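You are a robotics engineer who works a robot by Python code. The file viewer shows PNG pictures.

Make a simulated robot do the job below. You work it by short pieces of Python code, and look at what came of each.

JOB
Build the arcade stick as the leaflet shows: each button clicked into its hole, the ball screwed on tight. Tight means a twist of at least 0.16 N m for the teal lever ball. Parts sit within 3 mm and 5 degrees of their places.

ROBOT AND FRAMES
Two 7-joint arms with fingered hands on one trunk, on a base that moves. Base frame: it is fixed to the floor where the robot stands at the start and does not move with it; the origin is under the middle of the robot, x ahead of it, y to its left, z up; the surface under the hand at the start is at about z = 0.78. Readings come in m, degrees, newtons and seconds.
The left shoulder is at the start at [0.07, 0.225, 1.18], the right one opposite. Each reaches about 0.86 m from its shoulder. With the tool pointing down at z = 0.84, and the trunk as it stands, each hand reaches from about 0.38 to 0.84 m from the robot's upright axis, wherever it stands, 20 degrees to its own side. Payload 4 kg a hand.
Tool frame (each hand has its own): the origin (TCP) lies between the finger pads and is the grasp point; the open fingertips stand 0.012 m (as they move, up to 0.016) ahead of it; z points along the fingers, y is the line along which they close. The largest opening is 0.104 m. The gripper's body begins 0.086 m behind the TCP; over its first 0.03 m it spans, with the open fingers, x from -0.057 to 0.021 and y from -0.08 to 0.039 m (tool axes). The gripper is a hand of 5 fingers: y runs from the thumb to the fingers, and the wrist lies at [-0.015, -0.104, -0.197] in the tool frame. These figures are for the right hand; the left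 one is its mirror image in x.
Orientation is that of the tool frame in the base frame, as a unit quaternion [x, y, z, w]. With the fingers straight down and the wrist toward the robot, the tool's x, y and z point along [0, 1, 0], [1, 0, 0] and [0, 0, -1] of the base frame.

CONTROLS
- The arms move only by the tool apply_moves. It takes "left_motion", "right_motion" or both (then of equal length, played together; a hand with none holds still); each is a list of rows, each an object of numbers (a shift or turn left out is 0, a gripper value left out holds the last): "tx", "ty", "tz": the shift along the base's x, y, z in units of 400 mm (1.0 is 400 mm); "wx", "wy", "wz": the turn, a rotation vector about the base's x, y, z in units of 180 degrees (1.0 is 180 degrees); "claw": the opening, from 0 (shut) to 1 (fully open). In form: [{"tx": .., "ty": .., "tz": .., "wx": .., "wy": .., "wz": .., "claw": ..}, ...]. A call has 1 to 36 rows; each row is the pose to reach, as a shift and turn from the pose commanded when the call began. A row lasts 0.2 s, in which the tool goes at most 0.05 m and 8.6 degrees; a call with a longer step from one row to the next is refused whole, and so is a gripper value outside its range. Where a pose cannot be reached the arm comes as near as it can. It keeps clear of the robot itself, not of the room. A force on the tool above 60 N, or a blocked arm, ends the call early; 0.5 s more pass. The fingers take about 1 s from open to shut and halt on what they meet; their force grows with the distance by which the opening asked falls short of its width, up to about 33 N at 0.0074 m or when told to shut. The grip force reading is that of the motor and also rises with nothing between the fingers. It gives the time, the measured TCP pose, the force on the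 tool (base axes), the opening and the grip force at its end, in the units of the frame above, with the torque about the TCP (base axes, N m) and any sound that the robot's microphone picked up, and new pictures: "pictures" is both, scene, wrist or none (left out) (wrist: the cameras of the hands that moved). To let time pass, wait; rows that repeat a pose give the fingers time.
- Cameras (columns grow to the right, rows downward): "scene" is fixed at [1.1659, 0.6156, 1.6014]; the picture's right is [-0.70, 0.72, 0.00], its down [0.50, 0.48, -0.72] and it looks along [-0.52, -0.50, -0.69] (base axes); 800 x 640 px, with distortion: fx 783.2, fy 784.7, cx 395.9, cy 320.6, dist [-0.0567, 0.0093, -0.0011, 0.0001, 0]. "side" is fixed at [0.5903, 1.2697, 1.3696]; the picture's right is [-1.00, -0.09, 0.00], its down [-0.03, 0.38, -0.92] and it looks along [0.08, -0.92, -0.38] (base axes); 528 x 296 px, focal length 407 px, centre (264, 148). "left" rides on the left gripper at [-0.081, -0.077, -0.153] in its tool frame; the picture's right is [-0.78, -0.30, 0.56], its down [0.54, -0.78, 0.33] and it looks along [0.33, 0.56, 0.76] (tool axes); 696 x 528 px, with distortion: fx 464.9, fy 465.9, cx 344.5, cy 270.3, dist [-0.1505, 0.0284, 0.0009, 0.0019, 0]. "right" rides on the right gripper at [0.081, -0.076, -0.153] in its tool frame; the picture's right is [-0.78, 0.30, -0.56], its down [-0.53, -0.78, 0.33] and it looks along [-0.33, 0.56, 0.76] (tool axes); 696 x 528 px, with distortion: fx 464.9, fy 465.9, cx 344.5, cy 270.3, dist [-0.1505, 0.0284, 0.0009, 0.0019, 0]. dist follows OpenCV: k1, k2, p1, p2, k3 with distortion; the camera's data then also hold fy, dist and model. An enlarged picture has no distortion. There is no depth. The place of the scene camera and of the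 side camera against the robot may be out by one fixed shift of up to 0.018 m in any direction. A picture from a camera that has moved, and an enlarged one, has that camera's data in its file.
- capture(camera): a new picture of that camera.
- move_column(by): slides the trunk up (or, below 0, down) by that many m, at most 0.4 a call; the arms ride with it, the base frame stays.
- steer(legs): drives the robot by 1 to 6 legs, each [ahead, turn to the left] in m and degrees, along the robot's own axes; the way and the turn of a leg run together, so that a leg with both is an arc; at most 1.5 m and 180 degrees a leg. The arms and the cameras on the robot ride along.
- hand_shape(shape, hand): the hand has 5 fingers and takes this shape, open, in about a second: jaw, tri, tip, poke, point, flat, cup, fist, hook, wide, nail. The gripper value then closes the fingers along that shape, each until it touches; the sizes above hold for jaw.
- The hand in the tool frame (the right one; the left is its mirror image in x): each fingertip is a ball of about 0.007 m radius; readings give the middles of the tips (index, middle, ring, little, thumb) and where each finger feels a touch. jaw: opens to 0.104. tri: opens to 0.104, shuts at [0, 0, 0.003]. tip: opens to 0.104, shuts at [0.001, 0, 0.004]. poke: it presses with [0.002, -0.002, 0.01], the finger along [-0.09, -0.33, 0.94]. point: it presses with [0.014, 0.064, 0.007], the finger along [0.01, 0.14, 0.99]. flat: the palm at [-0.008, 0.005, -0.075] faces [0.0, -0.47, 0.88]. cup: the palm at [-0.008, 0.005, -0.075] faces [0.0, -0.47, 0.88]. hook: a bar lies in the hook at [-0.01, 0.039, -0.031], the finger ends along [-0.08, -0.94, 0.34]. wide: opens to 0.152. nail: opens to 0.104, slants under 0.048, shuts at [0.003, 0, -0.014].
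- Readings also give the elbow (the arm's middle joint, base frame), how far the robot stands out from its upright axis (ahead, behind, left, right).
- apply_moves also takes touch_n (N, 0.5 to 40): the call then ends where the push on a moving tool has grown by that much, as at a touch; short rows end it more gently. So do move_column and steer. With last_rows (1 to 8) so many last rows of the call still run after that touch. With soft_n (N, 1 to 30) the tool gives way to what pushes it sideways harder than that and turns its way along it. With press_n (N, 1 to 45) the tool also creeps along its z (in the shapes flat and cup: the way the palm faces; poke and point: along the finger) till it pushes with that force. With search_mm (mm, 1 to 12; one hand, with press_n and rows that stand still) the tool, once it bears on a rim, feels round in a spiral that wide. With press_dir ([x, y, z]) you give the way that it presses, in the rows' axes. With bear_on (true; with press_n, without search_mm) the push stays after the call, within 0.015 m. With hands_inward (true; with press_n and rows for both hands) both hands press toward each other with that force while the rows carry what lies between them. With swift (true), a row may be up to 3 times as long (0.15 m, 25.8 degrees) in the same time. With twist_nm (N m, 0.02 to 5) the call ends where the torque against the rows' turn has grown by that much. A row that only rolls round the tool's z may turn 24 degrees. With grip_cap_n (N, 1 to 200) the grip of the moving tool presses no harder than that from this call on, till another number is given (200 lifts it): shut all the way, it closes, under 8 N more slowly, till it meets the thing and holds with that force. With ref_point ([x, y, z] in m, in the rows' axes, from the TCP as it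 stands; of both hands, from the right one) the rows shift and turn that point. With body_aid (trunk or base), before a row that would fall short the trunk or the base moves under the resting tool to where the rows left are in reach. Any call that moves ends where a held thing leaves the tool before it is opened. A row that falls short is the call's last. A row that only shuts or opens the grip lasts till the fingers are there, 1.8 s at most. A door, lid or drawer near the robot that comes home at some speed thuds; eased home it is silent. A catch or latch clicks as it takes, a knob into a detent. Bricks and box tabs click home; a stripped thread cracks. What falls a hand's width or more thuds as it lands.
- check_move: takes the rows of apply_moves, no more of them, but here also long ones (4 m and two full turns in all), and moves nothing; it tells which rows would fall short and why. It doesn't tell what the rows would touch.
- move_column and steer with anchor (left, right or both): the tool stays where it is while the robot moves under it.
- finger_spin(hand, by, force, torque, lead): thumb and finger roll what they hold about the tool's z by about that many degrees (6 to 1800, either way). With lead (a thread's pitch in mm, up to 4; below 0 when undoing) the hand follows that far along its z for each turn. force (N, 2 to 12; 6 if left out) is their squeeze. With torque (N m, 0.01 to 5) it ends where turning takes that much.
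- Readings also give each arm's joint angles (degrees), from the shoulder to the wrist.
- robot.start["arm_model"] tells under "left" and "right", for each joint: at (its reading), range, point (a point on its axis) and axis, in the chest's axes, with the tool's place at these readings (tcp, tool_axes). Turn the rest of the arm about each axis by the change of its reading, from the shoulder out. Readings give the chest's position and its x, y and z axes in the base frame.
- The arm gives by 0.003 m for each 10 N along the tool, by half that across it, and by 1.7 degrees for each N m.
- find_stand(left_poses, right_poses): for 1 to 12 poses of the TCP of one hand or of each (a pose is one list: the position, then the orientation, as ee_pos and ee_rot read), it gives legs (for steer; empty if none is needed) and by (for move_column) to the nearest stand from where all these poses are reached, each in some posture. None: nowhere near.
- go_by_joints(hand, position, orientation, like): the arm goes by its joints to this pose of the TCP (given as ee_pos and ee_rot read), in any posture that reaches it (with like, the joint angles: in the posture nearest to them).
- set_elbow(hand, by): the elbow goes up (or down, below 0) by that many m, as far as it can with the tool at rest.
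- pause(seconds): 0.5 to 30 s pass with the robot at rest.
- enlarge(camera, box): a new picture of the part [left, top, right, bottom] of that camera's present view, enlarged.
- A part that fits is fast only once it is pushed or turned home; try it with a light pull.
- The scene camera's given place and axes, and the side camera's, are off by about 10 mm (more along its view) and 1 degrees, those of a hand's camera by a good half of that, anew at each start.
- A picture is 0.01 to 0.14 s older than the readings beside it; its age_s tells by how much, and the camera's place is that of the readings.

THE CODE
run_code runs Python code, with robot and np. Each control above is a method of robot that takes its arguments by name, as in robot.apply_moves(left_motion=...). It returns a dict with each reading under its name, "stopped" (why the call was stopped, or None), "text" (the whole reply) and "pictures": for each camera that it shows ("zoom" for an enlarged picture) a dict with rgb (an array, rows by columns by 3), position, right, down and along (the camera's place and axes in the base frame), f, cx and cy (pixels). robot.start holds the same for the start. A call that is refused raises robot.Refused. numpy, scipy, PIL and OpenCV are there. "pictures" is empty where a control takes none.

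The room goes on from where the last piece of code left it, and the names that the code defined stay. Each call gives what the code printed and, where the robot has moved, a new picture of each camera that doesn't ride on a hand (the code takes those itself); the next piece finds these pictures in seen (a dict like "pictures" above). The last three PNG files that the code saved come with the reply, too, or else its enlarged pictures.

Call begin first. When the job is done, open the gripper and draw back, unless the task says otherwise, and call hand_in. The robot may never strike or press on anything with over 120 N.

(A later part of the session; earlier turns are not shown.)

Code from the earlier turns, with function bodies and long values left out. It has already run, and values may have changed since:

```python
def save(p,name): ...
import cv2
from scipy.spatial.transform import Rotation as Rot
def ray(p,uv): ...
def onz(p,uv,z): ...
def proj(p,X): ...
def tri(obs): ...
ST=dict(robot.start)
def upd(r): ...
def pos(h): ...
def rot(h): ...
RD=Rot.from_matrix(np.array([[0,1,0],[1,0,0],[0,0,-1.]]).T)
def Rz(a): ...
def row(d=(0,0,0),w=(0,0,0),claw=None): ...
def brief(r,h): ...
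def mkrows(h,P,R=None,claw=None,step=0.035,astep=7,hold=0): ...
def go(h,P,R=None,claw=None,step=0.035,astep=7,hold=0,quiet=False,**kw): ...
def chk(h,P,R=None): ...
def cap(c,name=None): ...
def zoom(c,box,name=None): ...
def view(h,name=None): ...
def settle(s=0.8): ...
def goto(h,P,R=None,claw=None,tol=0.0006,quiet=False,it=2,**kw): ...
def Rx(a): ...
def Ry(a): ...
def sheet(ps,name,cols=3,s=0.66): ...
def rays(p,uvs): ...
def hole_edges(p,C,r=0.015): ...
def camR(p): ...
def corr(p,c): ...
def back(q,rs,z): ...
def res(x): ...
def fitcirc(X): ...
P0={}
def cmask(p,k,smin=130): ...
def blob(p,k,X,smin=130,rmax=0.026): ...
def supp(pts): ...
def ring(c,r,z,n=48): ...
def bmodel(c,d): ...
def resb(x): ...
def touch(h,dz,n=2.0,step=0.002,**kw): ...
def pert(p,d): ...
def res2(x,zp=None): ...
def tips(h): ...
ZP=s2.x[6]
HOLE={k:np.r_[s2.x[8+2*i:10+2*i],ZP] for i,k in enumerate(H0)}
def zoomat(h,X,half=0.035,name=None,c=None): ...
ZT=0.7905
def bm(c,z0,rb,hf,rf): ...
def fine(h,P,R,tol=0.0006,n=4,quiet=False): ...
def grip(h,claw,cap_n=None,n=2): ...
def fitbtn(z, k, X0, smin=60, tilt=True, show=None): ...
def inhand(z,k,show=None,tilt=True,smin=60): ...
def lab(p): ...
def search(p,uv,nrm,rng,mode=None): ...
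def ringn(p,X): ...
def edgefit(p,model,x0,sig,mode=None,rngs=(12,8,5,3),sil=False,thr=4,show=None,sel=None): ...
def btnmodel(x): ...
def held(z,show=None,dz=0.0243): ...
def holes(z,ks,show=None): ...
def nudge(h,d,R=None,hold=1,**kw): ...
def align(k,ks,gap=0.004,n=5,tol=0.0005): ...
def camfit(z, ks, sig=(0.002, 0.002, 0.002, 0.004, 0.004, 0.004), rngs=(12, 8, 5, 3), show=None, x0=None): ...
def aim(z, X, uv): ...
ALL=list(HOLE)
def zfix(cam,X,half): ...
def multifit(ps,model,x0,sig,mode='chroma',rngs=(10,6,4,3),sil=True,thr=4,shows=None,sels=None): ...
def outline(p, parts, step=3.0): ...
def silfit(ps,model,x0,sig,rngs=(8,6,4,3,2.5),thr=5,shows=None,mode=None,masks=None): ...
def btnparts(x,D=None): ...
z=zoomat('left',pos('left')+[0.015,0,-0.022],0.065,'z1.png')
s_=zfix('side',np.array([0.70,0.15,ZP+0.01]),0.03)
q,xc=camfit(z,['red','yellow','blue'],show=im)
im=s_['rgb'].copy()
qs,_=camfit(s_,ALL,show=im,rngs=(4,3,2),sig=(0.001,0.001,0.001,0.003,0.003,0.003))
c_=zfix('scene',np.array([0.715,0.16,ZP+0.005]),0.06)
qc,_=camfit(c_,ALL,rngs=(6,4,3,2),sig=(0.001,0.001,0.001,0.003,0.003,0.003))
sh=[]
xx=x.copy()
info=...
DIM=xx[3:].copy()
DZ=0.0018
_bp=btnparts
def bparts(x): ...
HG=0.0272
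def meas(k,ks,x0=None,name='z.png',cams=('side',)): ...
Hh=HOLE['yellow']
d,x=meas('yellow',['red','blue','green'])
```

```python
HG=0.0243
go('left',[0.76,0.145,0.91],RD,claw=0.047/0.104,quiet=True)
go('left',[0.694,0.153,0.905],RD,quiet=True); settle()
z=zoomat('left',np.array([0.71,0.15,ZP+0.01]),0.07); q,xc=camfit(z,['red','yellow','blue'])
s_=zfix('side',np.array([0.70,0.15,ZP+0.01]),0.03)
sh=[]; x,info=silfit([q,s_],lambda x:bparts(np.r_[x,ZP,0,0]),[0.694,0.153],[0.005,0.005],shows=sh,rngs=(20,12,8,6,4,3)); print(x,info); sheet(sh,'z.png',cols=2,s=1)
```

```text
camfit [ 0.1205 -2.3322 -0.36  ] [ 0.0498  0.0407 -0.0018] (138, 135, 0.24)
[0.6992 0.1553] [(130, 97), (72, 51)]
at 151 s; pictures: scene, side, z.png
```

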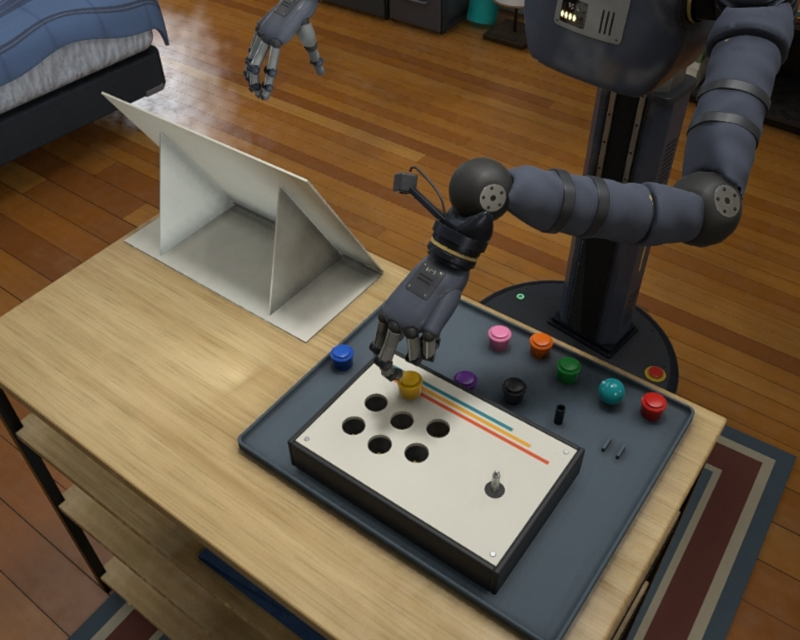

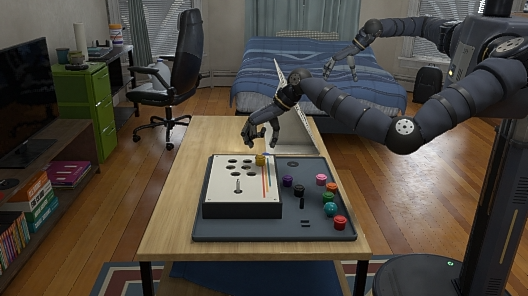

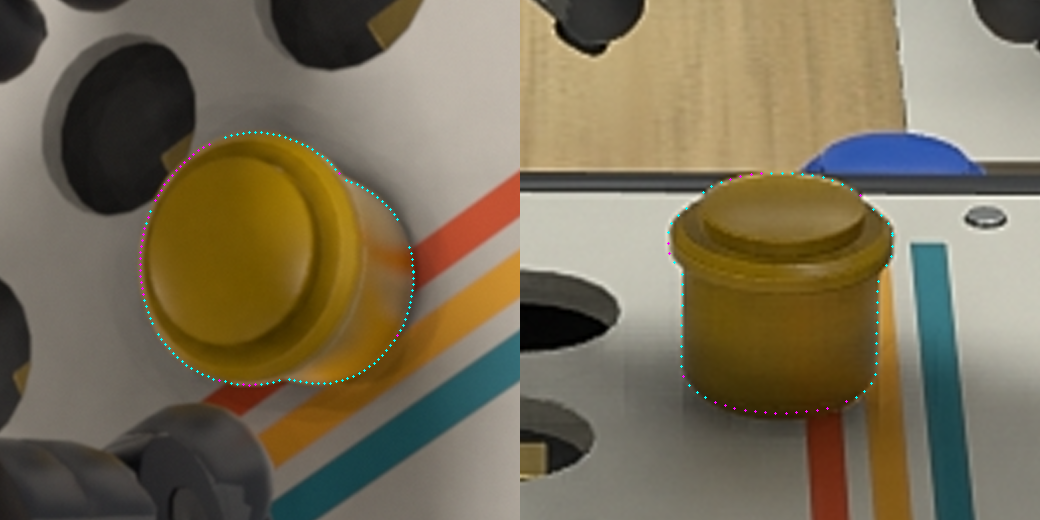

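```python
HG=0.0238
go('left',[x[0]+0.0003,x[1]-0.001,ZP+0.04],RD,step=0.015,quiet=True); settle()
nudge('left',np.array([x[0]+0.0003,x[1]-0.001,ZP+HG])-pos('left'),RD); print(pos('left'))
r=grip('left',0,10,n=3); r=settle(); brief(r,'left')
assert 0.022<ST['left_width']<0.031 and ST['left_grip_force']>5
nudge('left',[0,0,0.012]); assert 0.022<ST['left_width']<0.031
go('left',[Hh[0],Hh[1]-0.001,ZP+HG+0.007],RD,step=0.02); settle()
d,x=meas('yellow',['red','blue','green'])
```

```text
[0.6985 0.1557 0.8674]
left t 155.8 stop: None pos [0.6985, 0.1558, 0.8674] rot [0.709, 0.705, 0.002, 0.0] F [1.6, 0.9, -0.2] M [0.0, -0.01, -0.03] w 0.0257 g 10.0
    left_mean force: [0.09, 0.01, 0.19] | left_touch: [[-0.0061, 0.014, 0.0034], [0.006, 0.0136, 0.0033], -, -, [-0.0017, -0.0164, 0.0033]] | right_mean force: [0.1, -0.1, -0.03] | left joints allow a turn about the tool's z of: [80.0, -80.0]
[[-0.0084, 0.0189, 0.0045], [0.0093, 0.0181, 0.004], [0.0256, -0.0075, -0.0608], [0.0363, -0.008, -0.0657], [-0.0001, -0.023, 0.0031]]
left t 156.6 stop: None pos [0.6985, 0.1558, 0.8675] rot [0.709, 0.705, 0.002, 0.0] F [0.9, 0.0, -0.1] M [-0.01, -0.01, 0.01] w 0.0252 g 10.1
    left_mean force: [-0.02, 0.32, 0.1] | left_touch: [[-0.0076, 0.0138, 0.0033], [0.0064, 0.014, 0.0036], -, -, [-0.0012, -0.0173, 0.003]] | right_mean force: [-0.11, 0.01, 0.23]
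left t 159.4 stop: None pos [0.787, 0.1403, 0.8717] rot [0.707, 0.708, -0.001, -0.002] F [1.1, 0.2, 0.4] M [0.04, -0.02, -0.01] w 0.0252 g 9.8
    left_touch: [[-0.0077, 0.0139, 0.0034], [0.0064, 0.013, 0.004], -, -, [-0.0008, -0.0173, 0.0027]] | left joints allow a turn about the tool's z of: [20.0, -30.0]
camfit [ 1.3546 -1.3487 -0.3664] [0.0388 0.0189 0.2125] (112, 112, 0.25)
delta [ 1.123   0.7734 -3.2603] tilt [-0.3839  0.2358] [(121, 91), (63, 39)] tcp [0.786  0.1408 0.8712] F [-0.06, -0.08, -0.05]
at 160 s; pictures: scene, side, z.png
```

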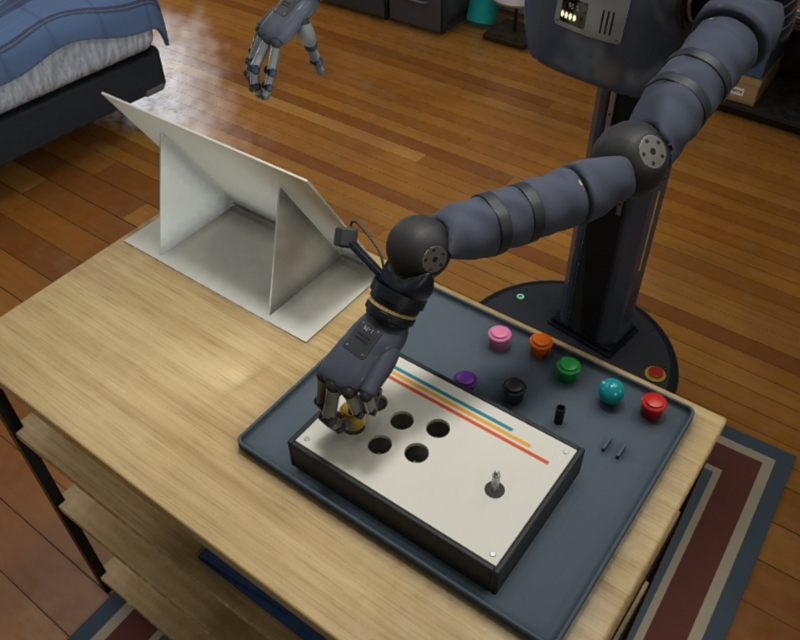

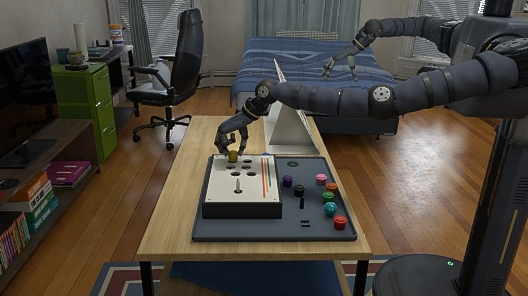

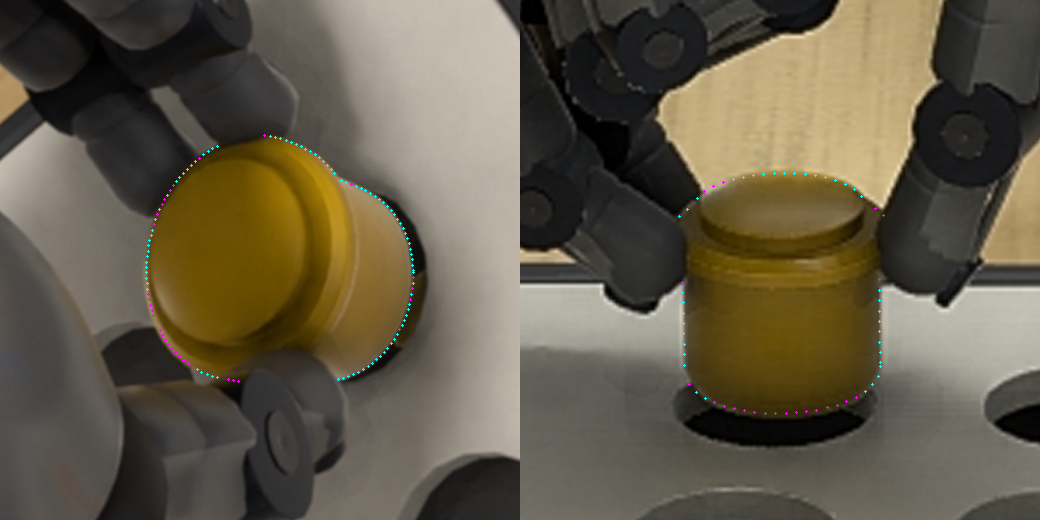

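```python
def align(k,ks,d,x,gap=0.002,n=5,tol=0.00035,cams=('side',)):
    for i in range(n):
        if np.linalg.norm(d[:2])<tol and abs(d[2]+gap)<0.0012: break
        mv=np.array([d[0],d[1],d[2]+gap]); nudge('left',mv)
        d,x=meas(k,ks,x+np.r_[mv,0,0],cams=cams)
    return d,x
d,x=align('yellow',['red','blue','green'],d,x)
```

```text
camfit [ 0.4945 -1.7065  0.421 ] [0.0688 0.0021 0.0226] (111, 109, 0.25)
delta [ 0.8316 -0.5119 -2.5304] tilt [-0.596   0.1699] [(124, 92), (61, 40)] tcp [0.7862 0.1424 0.869 ] F [0.19, 0.17, -0.15]
camfit [ 0.4953 -1.7291  0.4804] [ 0.0953 -0.0082  0.0381] (110, 109, 0.24)
delta [ 0.6527 -0.1692 -2.1357] tilt [-1.1092  1.1631] [(119, 87), (64, 36)] tcp [0.787  0.1412 0.869 ] F [-0.02, 0.42, 0.01]
camfit [ 0.4399 -0.5455 -0.93  ] [0.0946 0.0118 0.0004] (106, 106, 0.25)
delta [-0.3179  0.7425 -1.9979] tilt [-0.1601  0.7013] [(120, 84), (63, 42)] tcp [0.7881 0.1413 0.8699] F [-0.13, 0.1, -0.04]
camfit [ 1.3494 -1.174   0.644 ] [ 0.097  -0.0077  0.0857] (109, 107, 0.24)
delta [ 0.377   0.1562 -1.702 ] tilt [-0.8404  1.3113] [(121, 88), (62, 41)] tcp [0.7884 0.1416 0.8694] F [0.08, -0.02, 0.19]
camfit [ 1.3456 -1.1071  0.6045] [ 0.0971 -0.002   0.0953] (109, 107, 0.25)
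delta [ 0.3776  0.2888 -1.9007] tilt [-1.0559  1.4855] [(120, 86), (62, 39)] tcp [0.7884 0.1415 0.8695] F [-0.04, -0.08, -0.32]
at 165 s; pictures: scene, side, z.png
```

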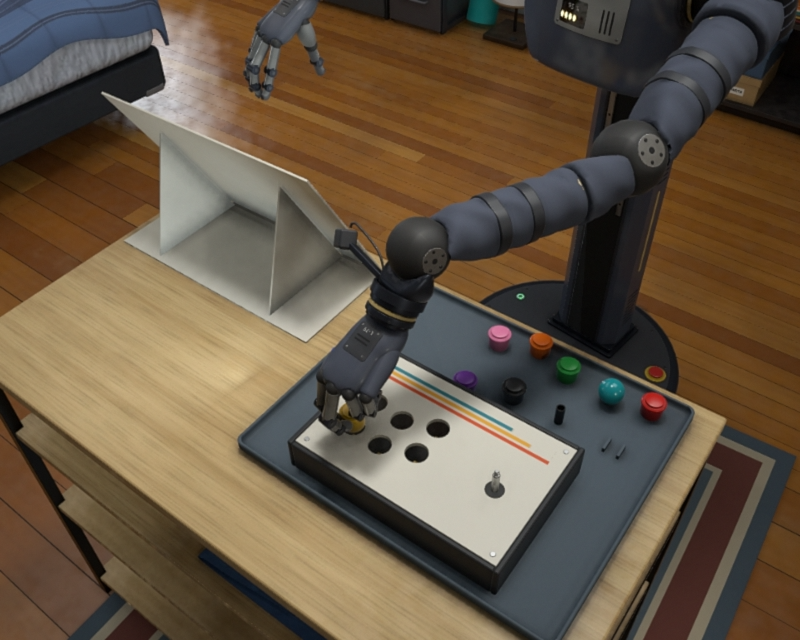

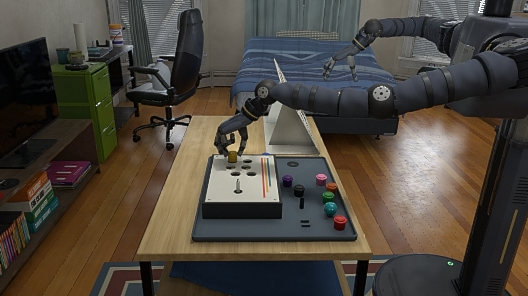

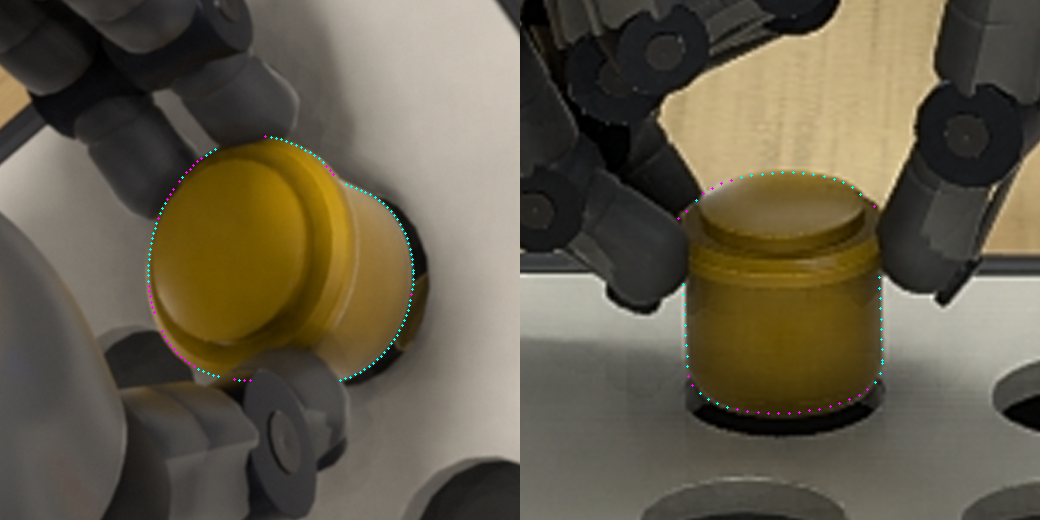

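```python
def descend(h,dxy,dz,n=2.0,step=0.001,**kw):
    k=int(np.ceil(abs(dz)/step)); rows=[row((dxy[0]*min(1,(i+1)/2),dxy[1]*min(1,(i+1)/2),dz*(i+1)/k)) for i in range(k)]
    r=upd(robot.apply_moves(**{h+'_motion':rows},touch_n=n,**kw)); brief(r,h); settle(0.5); return r
r=descend('left',d[:2]*0.8,-0.012)
print(pos('left'),ST['left_mean force'])
z=zoomat('left',pos('left')-[0,0,0.01],0.05); s_=zfix('side',HOLE['yellow']+[0,0,0.005],0.03); sheet([z,cv2.resize(s_['rgb'],None,fx=1.7,fy=1.7)],'z.png',cols=2,s=1)
```

```text
left t 168.1 stop: None pos [0.7881, 0.1427, 0.8575] rot [0.706, 0.708, 0.0, -0.001] F [-0.8, 0.2, 0.5] M [0.01, -0.01, 0.01] w 0.025 g 10.2
    left_touch: [[-0.007, 0.014, 0.0039], [0.0066, 0.0132, 0.0036], -, -, [0.0004, -0.0165, 0.0031]] | left joints allow a turn about the tool's z of: [20.0, -20.0]
[0.788  0.1426 0.8575] [-0.85, 0.0, 0.58]
at 169 s; pictures: scene, side, z.png
```

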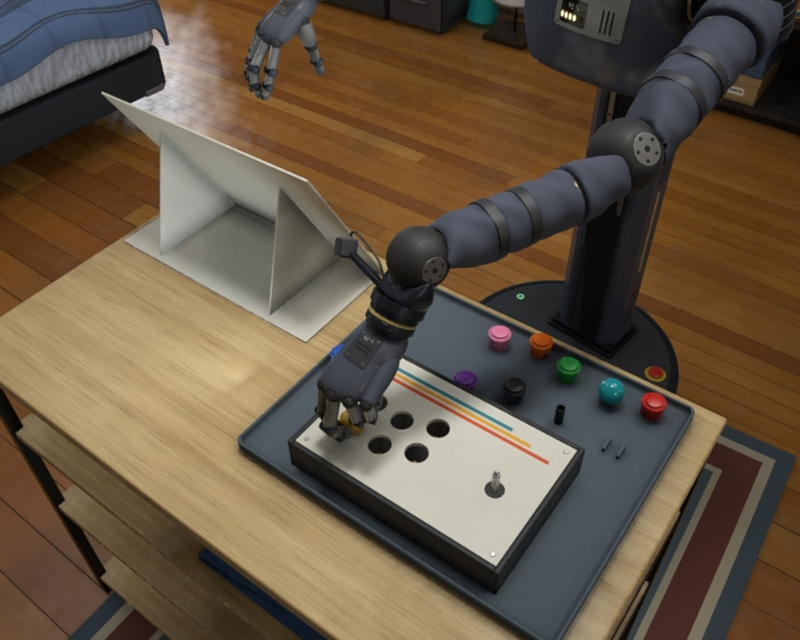

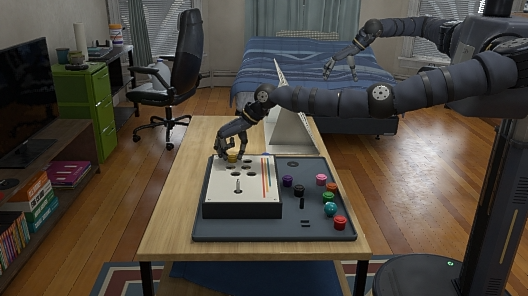

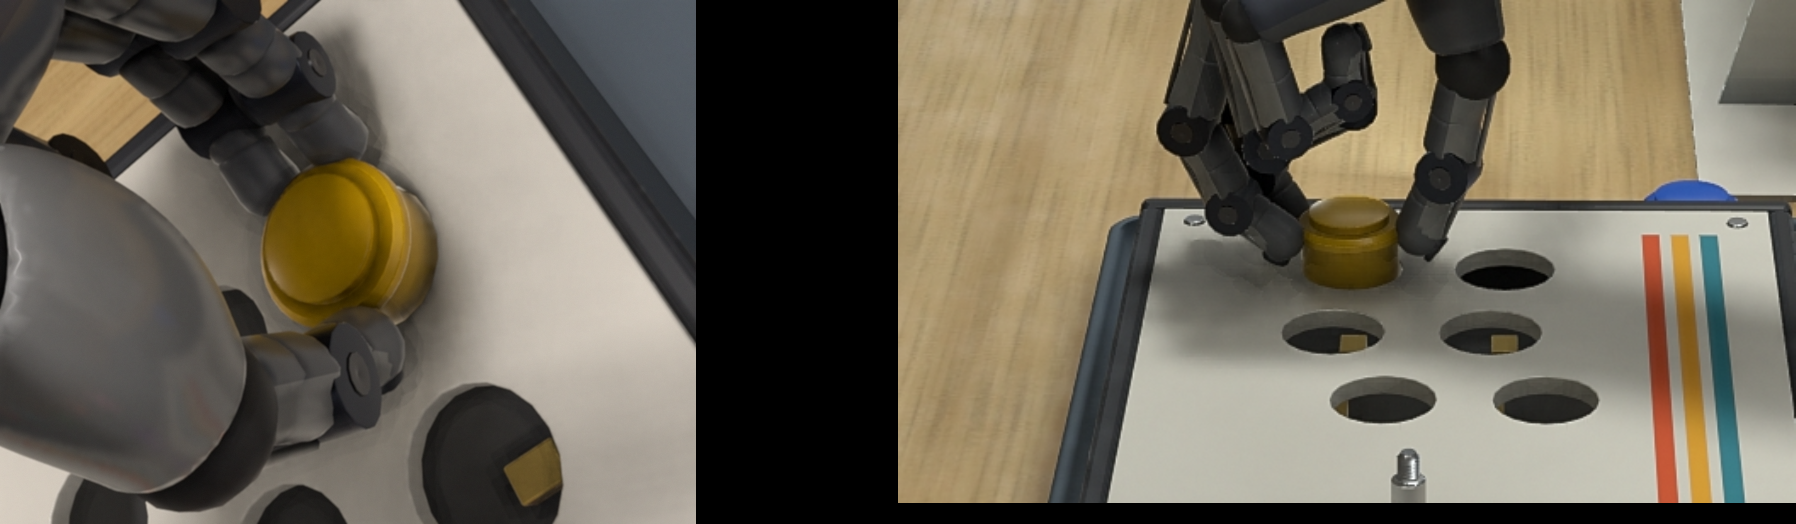

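```python
r=grip('left',0.042/0.104); 
nudge('left',[0,0,0.03])
def look2(X,name='z.png',half=0.05):
    z=zoomat('left',np.array(X),half); s_=zfix('side',np.array(X),0.03); sheet([z,cv2.resize(s_['rgb'],None,fx=1.7,fy=1.7)],name,cols=2,s=1); return z,s_
look2(HOLE['yellow']+[0,0,0.005]);
```

```text
left t 170.2 stop: None pos [0.7883, 0.1426, 0.8575] rot [0.706, 0.708, 0.0, -0.001] F [-0.8, 0.5, 0.1] M [-0.02, 0.01, 0.02] w 0.0411 g 0.0
    left_mean force: [-0.24, 0.06, 0.16] | right_mean force: [-0.05, -0.18, -0.06] | left joints allow a turn about the tool's z of: [20.0, -20.0]
[[-0.0084, 0.0283, 0.0044], [0.009, 0.0277, 0.0045], [0.0254, -0.0067, -0.0558], [0.0356, -0.0082, -0.0634], [0.0006, -0.0294, 0.0022]]
at 172 s; pictures: scene, side, z.png
```

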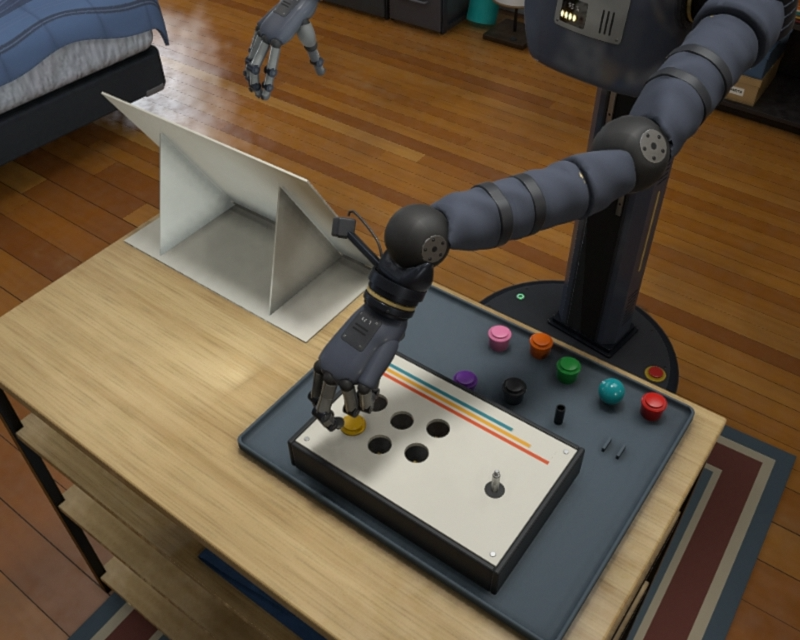

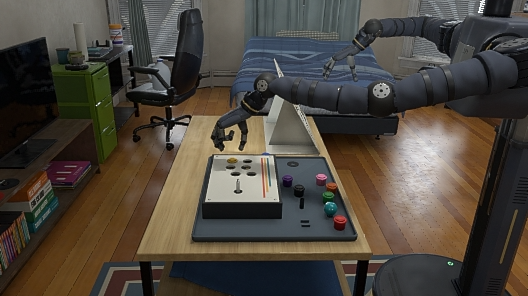

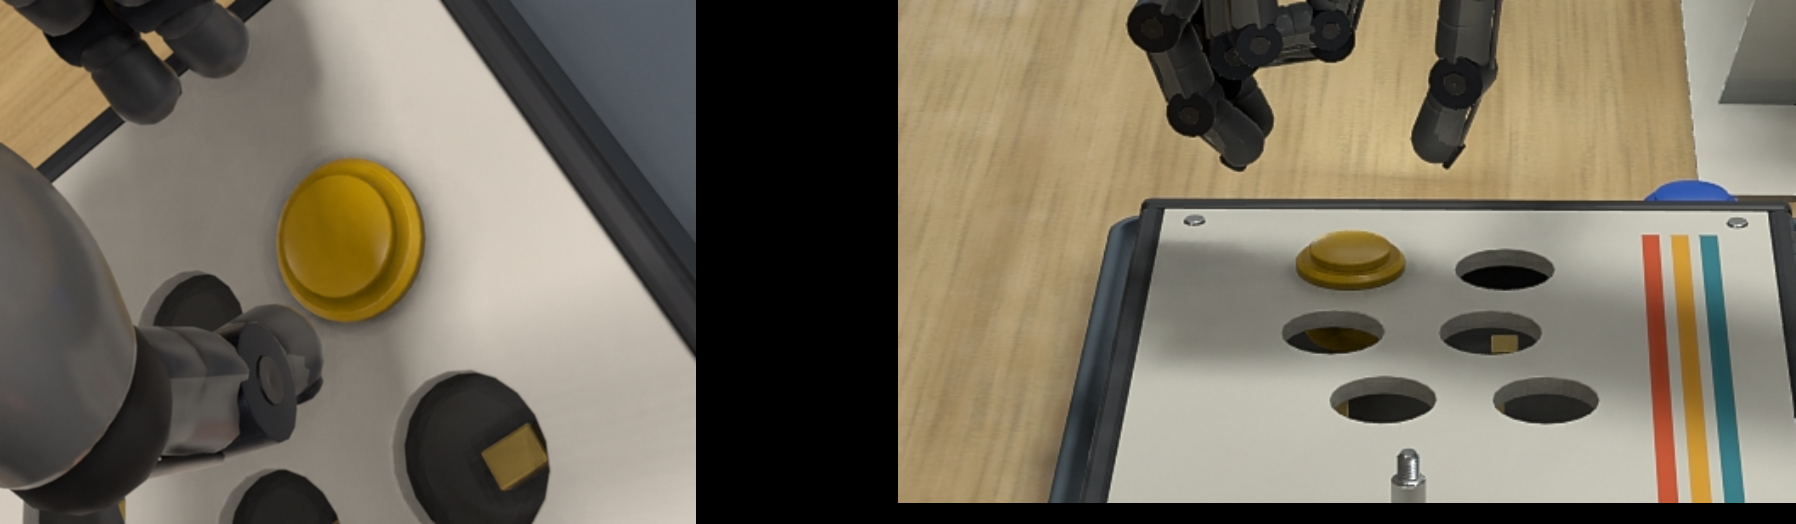

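```python
def seatparts(x):
    P=bparts(x); return P[1:]
def seat(k,cams=('side','scene'),name='z.png'):
    ps=[zfix(c,HOLE[k]+[0,0,0.004],0.03) for c in cams]; sh=[]
    x,info=silfit(ps,lambda x:seatparts(np.r_[x,0,0]),HOLE[k]-[0,0,0.021],[0.001,0.001,0.002],shows=sh,rngs=(8,6,4,3,2))
    print(k,'offset from flush mm',(x-HOLE[k]+[0,0,DZ+DIM[2]])*1000,info); sheet(sh,name,cols=len(sh),s=1); return x
seat('yellow',('side',));
nudge('left',[0,0,0.01])
r=upd(robot.hand_shape(shape='poke',hand='left')); print(r['left_fingertips'],r['left_width'])
go('left',[Hh[0]+0.003,Hh[1]+0.002,0.870],RD,step=0.015); settle()
r=touch('left',-0.014,n=3,step=0.001)
look2(HOLE['yellow']+[0,0,0.005]);
```

```text
yellow offset from flush mm [0.5603 0.0608 0.4532] [(49, 48)]
[[-0.001, 0.0052, 0.0037], [0.0086, -0.0035, -0.0417], [0.0245, -0.0071, -0.0504], [0.0385, -0.0076, -0.0568], [-0.0118, 0.0003, -0.038]] 0.0001
left t 175.8 stop: None pos [0.7879, 0.1427, 0.869] rot [0.706, 0.708, -0.004, -0.001] F [-0.6, 0.3, -0.7] M [-0.01, -0.01, -0.02] w 0.0001 g 0.0
    left joints allow a turn about the tool's z of: [20.0, -20.0]
left t 179.9 stop: stopped in row 14 (left hand): the force on the tool changed by as much as was asked; the commanded pose now lies on the row's line, as far along as the tool got pos [0.7874, 0.1423, 0.8616] rot [0.706, 0.708, -0.004, -0.001] F [0.7, -0.5, -0.5] M [-0.02, -0.03, -0.01] w 0.0001 g 0.0
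    left joints allow a turn about the tool's z of: [20.0, -20.0] | heard: snap | stopped in row 14 (left hand): the force on the tool changed by as much as was asked; the commanded pose now lies on the row's line, as far along as the tool got
at 180 s; pictures: scene, side, z.png
```

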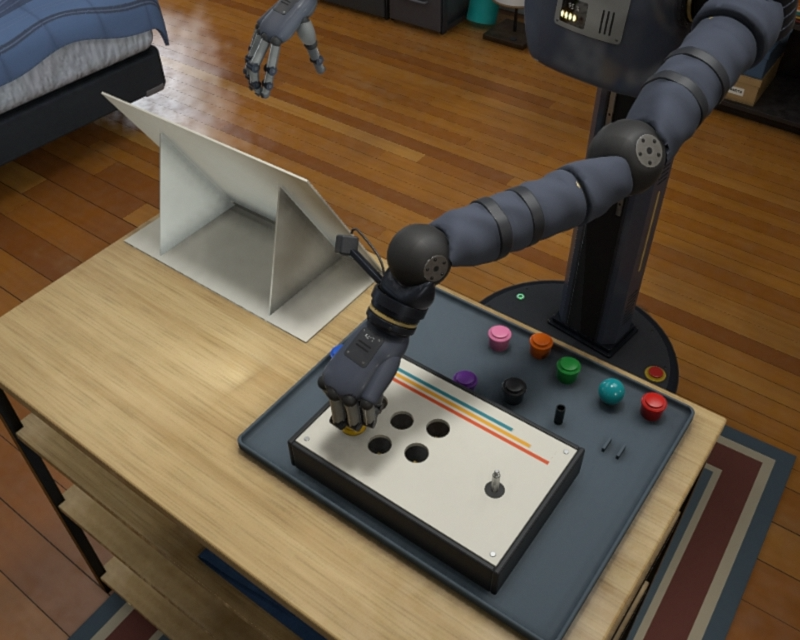

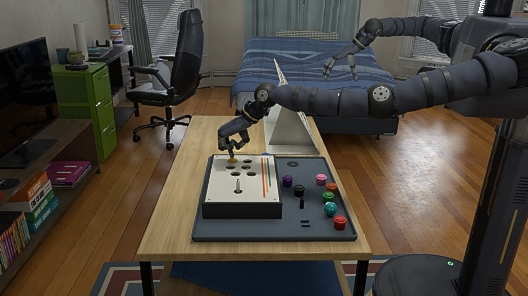

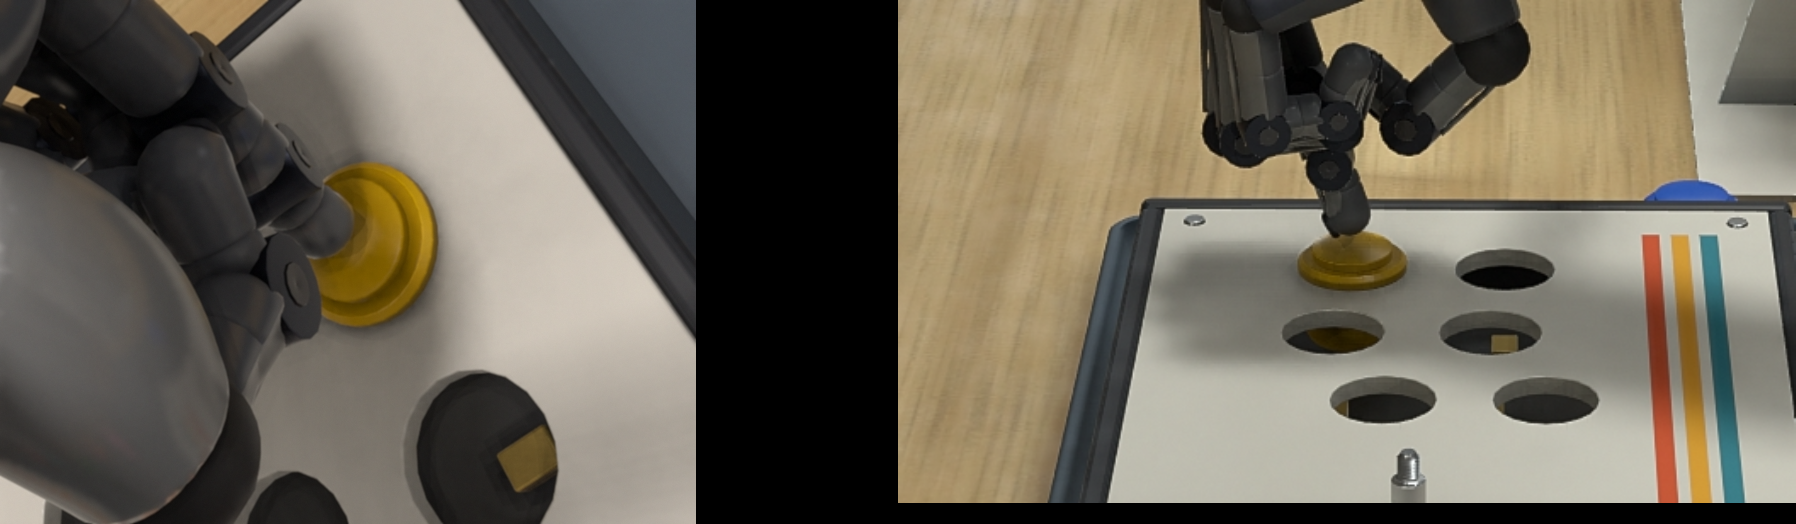

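```python
r=touch('left',-0.008,n=10,step=0.001)
nudge('left',[0,0,0.045])
seat('yellow',('side',),'z2.png')
r=upd(robot.hand_shape(shape='tri',hand='left'))
go('left',[0.70,0.16,0.93],Rz(-10)*RD,claw=0.047/0.104,quiet=True)
RP=Rz(-85)*RD
chk('left',[0.613,0.176,0.90],RP)
goto('left',[0.613,0.176,0.89],RP,it=0)
def locate(k,xy,zs=None,name='z.png',half=0.04):
    zs=ZT if zs is None else zs
    z=zoomat('left',np.r_[xy,zs+0.015],half); sh=[]
    x,info=silfit([z],lambda x:bparts(np.r_[x,zs,0,0]),xy,[0.004,0.004],shows=sh,rngs=(25,16,10,6,4,3)); print('located',k,x,info); sheet(sh,name,cols=1,s=1); return x
xy=locate('purple',P0['purple'][:2]); cap('left','l.png');
```

```text
left t 181.6 stop: None pos [0.7865, 0.1404, 0.8594] rot [0.706, 0.708, -0.002, 0.001] F [0.3, -0.1, 4.5] M [-0.04, -0.02, 0.01] w 0.0001 g 0.2
    left_touch: [[-0.0048, 0.0037, 0.0112], -, -, -, -] | left joints allow a turn about the tool's z of: [20.0, -20.0]
yellow offset from flush mm [0.0365 0.0064 0.3488] [(49, 48)]
every row is in reach
left fingertips at the last pose, as now bent (base frame): [[0.607, 0.145, 0.894], [0.624, 0.147, 0.894], [0.637, 0.187, 0.953], [0.649, 0.188, 0.96], [0.61, 0.21, 0.895]]
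left at [0.6132 0.1762 0.8905] err mm [0.2 0.2 0.5] ang 0.2 w 0.047 g 0.1 F [-0.04, 0.2, -0.24]
located purple [0.6129 0.1786] [(217, 206)]
at 190 s; pictures: scene, side, z2.png, z.png, l.png
```

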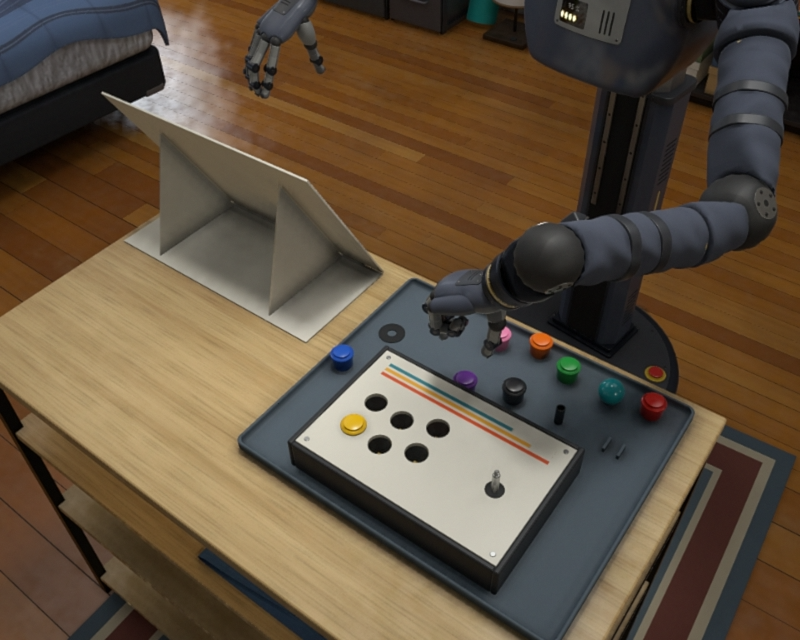

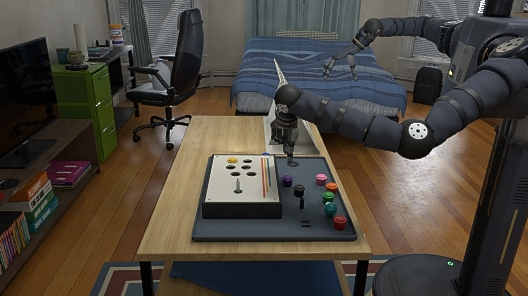

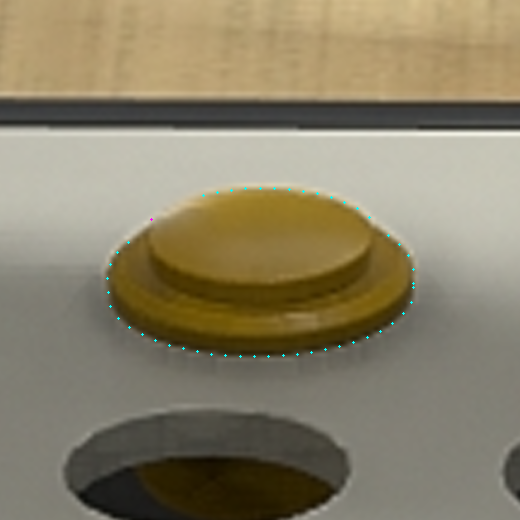

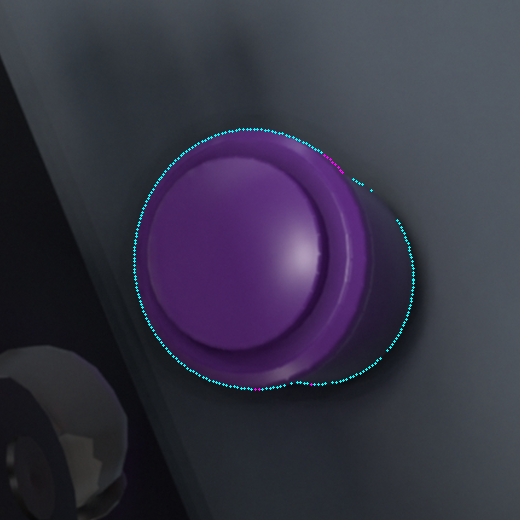

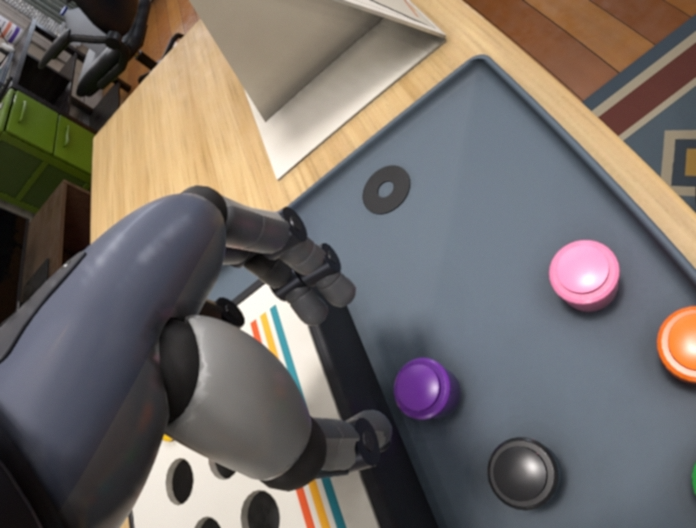

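```python
ZG=0.8145
def lower_to(h,P,R,n=2.5,step=0.003):
    d=np.array(P)-pos(h); w=(R*rot(h).inv()).as_rotvec(); k=int(np.ceil(np.linalg.norm(d)/step)); k=max(k,2)
    rows=[row((d[0]*min(1,(i+1)/3),d[1]*min(1,(i+1)/3),d[2]*(i+1)/k),w*min(1,(i+1)/3)) for i in range(k)] if k>=3 else [row(d/2,w/2),row(d,w)]
    r=upd(robot.apply_moves(**{h+'_motion':rows},touch_n=n))
    if r['stopped'] or 'out of reach' in r['text']: brief(r,h)
    settle(0.6); print('at',pos(h),'err',(pos(h)-P)*1000,'F',ST[h+'_mean force']); return r
go('left',[xy[0],xy[1]-0.001,0.855],RP,step=0.015,quiet=True); settle()
r=lower_to('left',[xy[0],xy[1]-0.001,ZG],RP)
xy2=locate('purple',xy,half=0.05); print((xy2-pos('left')[:2])*1000)
s_=zfix('side',np.r_[xy,0.82],0.04); save(s_,'z2.png')
```

```text
at [0.6124 0.179  0.8135] err [-0.5106  1.4156 -1.    ] F [-0.2, -0.03, 0.24]
located purple [0.6135 0.1788] [(139, 125)]
[ 1.0973 -0.1811]
at 195 s; pictures: scene, side, z.png, z2.png
```

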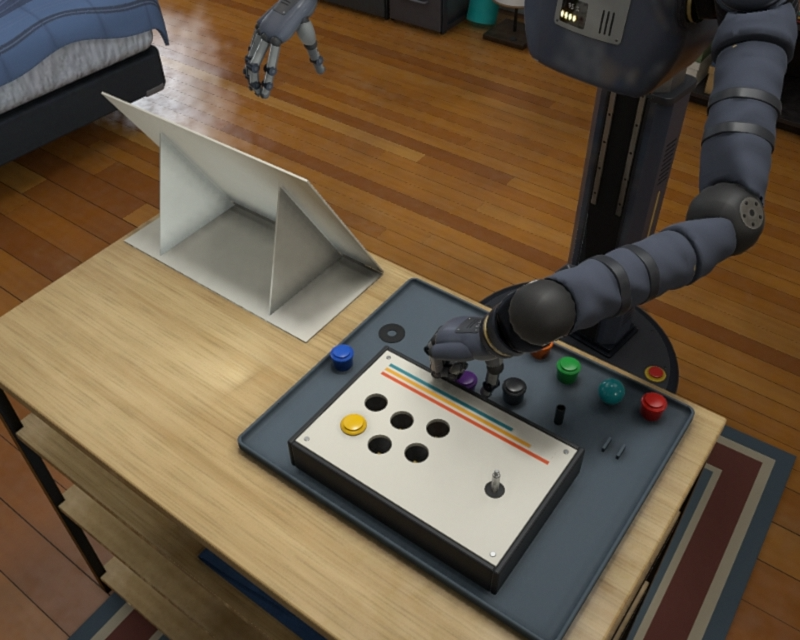

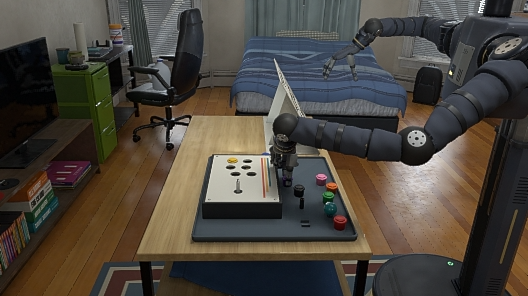

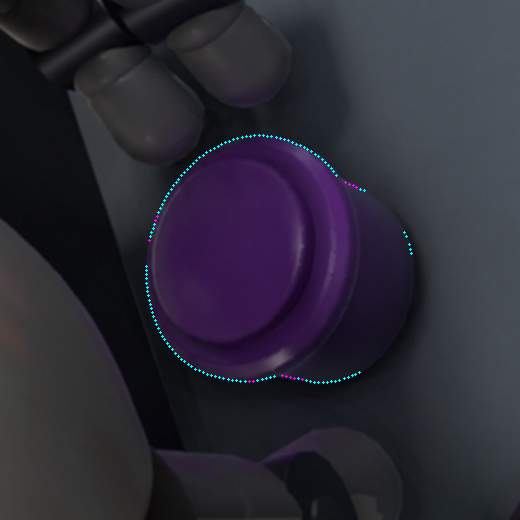

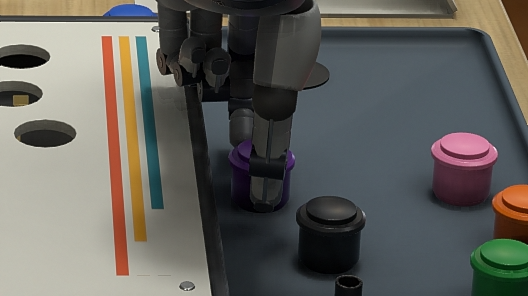

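```python
def holding():
    ok=0.021<ST['left_width']<0.032 and ST['left_grip_force']>4
    assert ok,(ST['left_width'],ST['left_grip_force'])
def pickup():
    r=grip('left',0,10,n=3); settle(0.5); holding()
    go('left',pos('left')+[0,0,0.02],None,step=0.008,quiet=True); go('left',[pos('left')[0],pos('left')[1],0.915],None,step=0.025,quiet=True); holding()
def carry(k,R=RD):
    H=HOLE[k]; go('left',[H[0]+0.0015,H[1]-0.0005,0.915],R,step=0.03,quiet=True); settle(0.5); holding()
    go('left',[H[0]+0.0015,H[1]-0.0005,ZP+HG+0.007],R,step=0.012,quiet=True); settle(); holding()
pickup(); carry('purple')
d,x=meas('purple',['red','blue','orange']); cap('left','l.png');
```

```text
left t 197.0 stop: None pos [0.6126, 0.1789, 0.8133] rot [0.999, 0.041, -0.003, -0.003] F [-0.5, -1.6, -0.9] M [0.0, 0.0, -0.01] w 0.0231 g 7.9
    left_mean force: [-0.15, -0.17, 0.22] | left_touch: [[-0.0058, 0.0137, 0.0018], [0.0071, 0.0133, 0.0031], -, -, [-0.0006, -0.0169, 0.0033]] | right_mean force: [-0.03, 0.01, -0.04] | left joints allow a turn about the tool's z of: [40.0, -210.0]
[[-0.0084, 0.0182, 0.0037], [0.0091, 0.0172, 0.004], [0.0244, -0.0067, -0.0598], [0.0361, -0.0069, -0.067], [-0.0019, -0.0221, 0.0025]]
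camfit [ 1.8125 -1.1076 -0.4409] [-0.0892 -0.0208  0.0407] (108, 108, 0.25)
delta [ -3.6143   1.2561 -10.9577] tilt [-2.4821 -5.111 ] [(124, 114), (61, 52)] tcp [0.7866 0.1847 0.8733] F [-0.03, 0.01, 0.27]
at 205 s; pictures: scene, side, z.png, l.png
```

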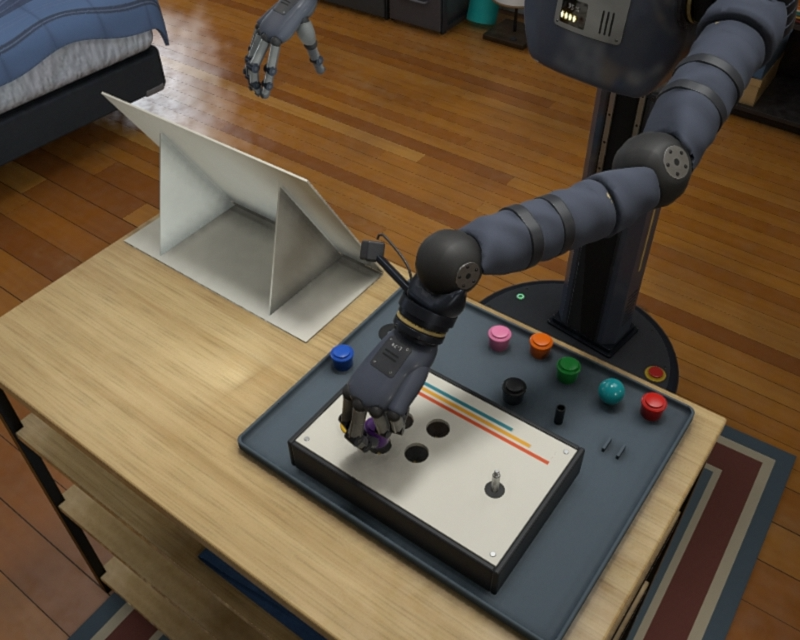

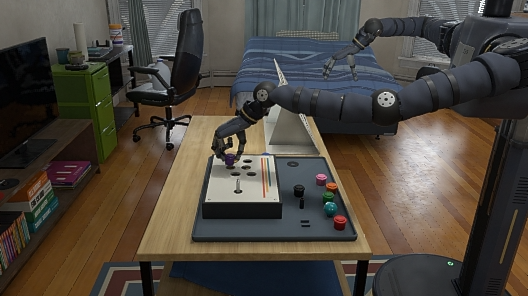

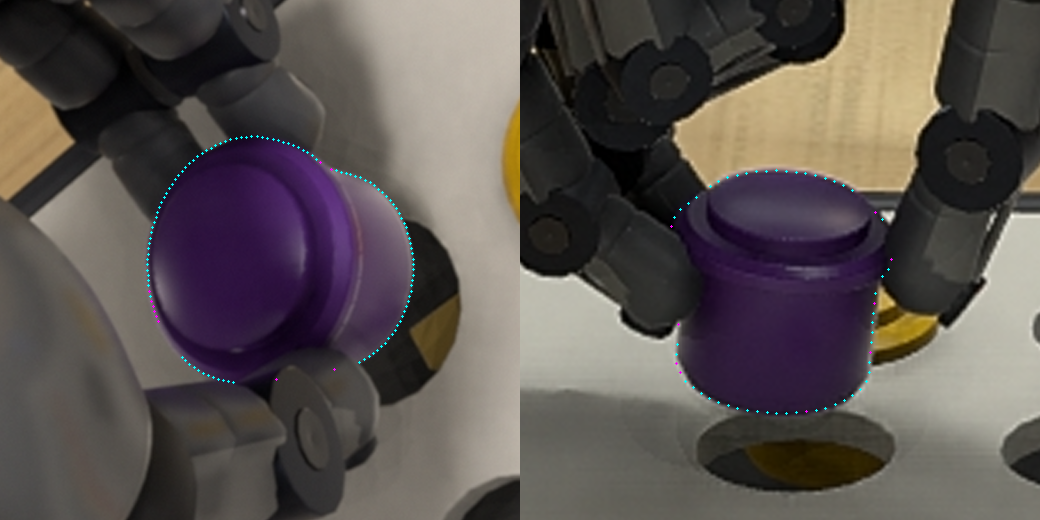

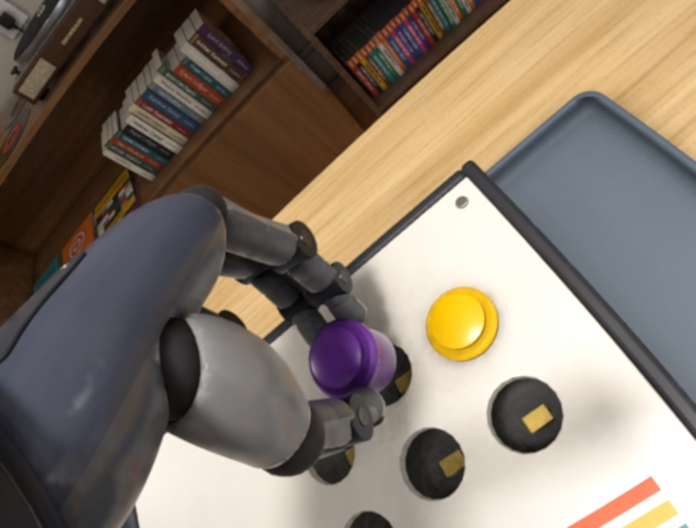

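```python
def nudge2(h,mv,w,pivot):
    R=Rot.from_rotvec(w); d=np.array(mv)+ (pivot+R.apply(pos(h)-pivot)-pos(h))
    n=int(max(1,np.ceil(np.linalg.norm(d)/0.006),np.ceil(np.degrees(np.linalg.norm(w))/3)))
    r=upd(robot.apply_moves(**{h+'_motion':[row(d*(i+1)/n,np.array(w)*(i+1)/n) for i in range(n)]+[row(d,w)]}))
    if r['stopped'] or 'out of reach' in r['text']: brief(r,h)
    return settle(0.5)
def align(k,ks,d,x,gap=0.002,n=6,tol=0.0005,cams=('side',)):
    for i in range(n):
        tl=np.degrees(np.linalg.norm(x[3:5]))
        if np.linalg.norm(d[:2])<tol and abs(d[2]+gap)<0.0012 and tl<1.8: break
        big=tl>1.8 or np.linalg.norm(d[:2])>0.002
        mv=np.array([d[0],d[1],d[2]+(max(gap,0.004) if big else gap)]); w=np.r_[-x[3:5],0] if tl>1.8 else np.zeros(3)
        nudge2('left',mv,w,x[:3]); holding()
        d,x=meas(k,ks,x+np.r_[mv,w[:2]],cams=cams)
    return d,x
d,x=align('purple',['red','blue','orange'],d,x)
```

```text
camfit [2.2402 0.576  0.4105] [-0.0886 -0.0116  0.0352] (114, 112, 0.25)
delta [ 1.6287 -0.2735 -3.7523] tilt [-0.5841  1.5319] [(130, 113), (68, 47)] tcp [0.783  0.1846 0.8678] F [0.11, -0.4, 0.09]
camfit [ 2.024  0.041 -1.368] [-0.097  -0.0013  0.0169] (110, 110, 0.25)
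delta [-0.1402  1.1477 -2.201 ] tilt [-0.6355  1.8129] [(131, 109), (64, 53)] tcp [0.7852 0.1841 0.8663] F [-0.03, -0.11, -0.13]
camfit [ 0.5501  0.3264 -0.0083] [-0.0471  0.0004  0.026 ] (108, 107, 0.25)
delta [-0.9053 -0.6016 -3.6473] tilt [ 0.7624 -0.3495] [(129, 118), (65, 44)] tcp [0.7856 0.1852 0.867 ] F [-0.29, -0.23, -0.05]
camfit [ 0.9878 -1.1933 -0.037 ] [-0.0727 -0.009   0.0804] (109, 108, 0.24)
delta [-0.3549  0.5933 -1.5108] tilt [ 0.5027 -0.1988] [(129, 112), (63, 45)] tcp [0.7848 0.183  0.8653] F [0.17, 0.32, -0.05]
camfit [ 1.2467 -0.8505 -0.3066] [-0.0773 -0.0127 -0.0179] (112, 110, 0.25)
delta [ 0.1205  0.2088 -2.2578] tilt [-1.0555  0.0591] [(121, 108), (64, 50)] tcp [0.7829 0.1848 0.8657] F [-0.22, -0.34, 0.06]
at 211 s; pictures: scene, side, z.png
```

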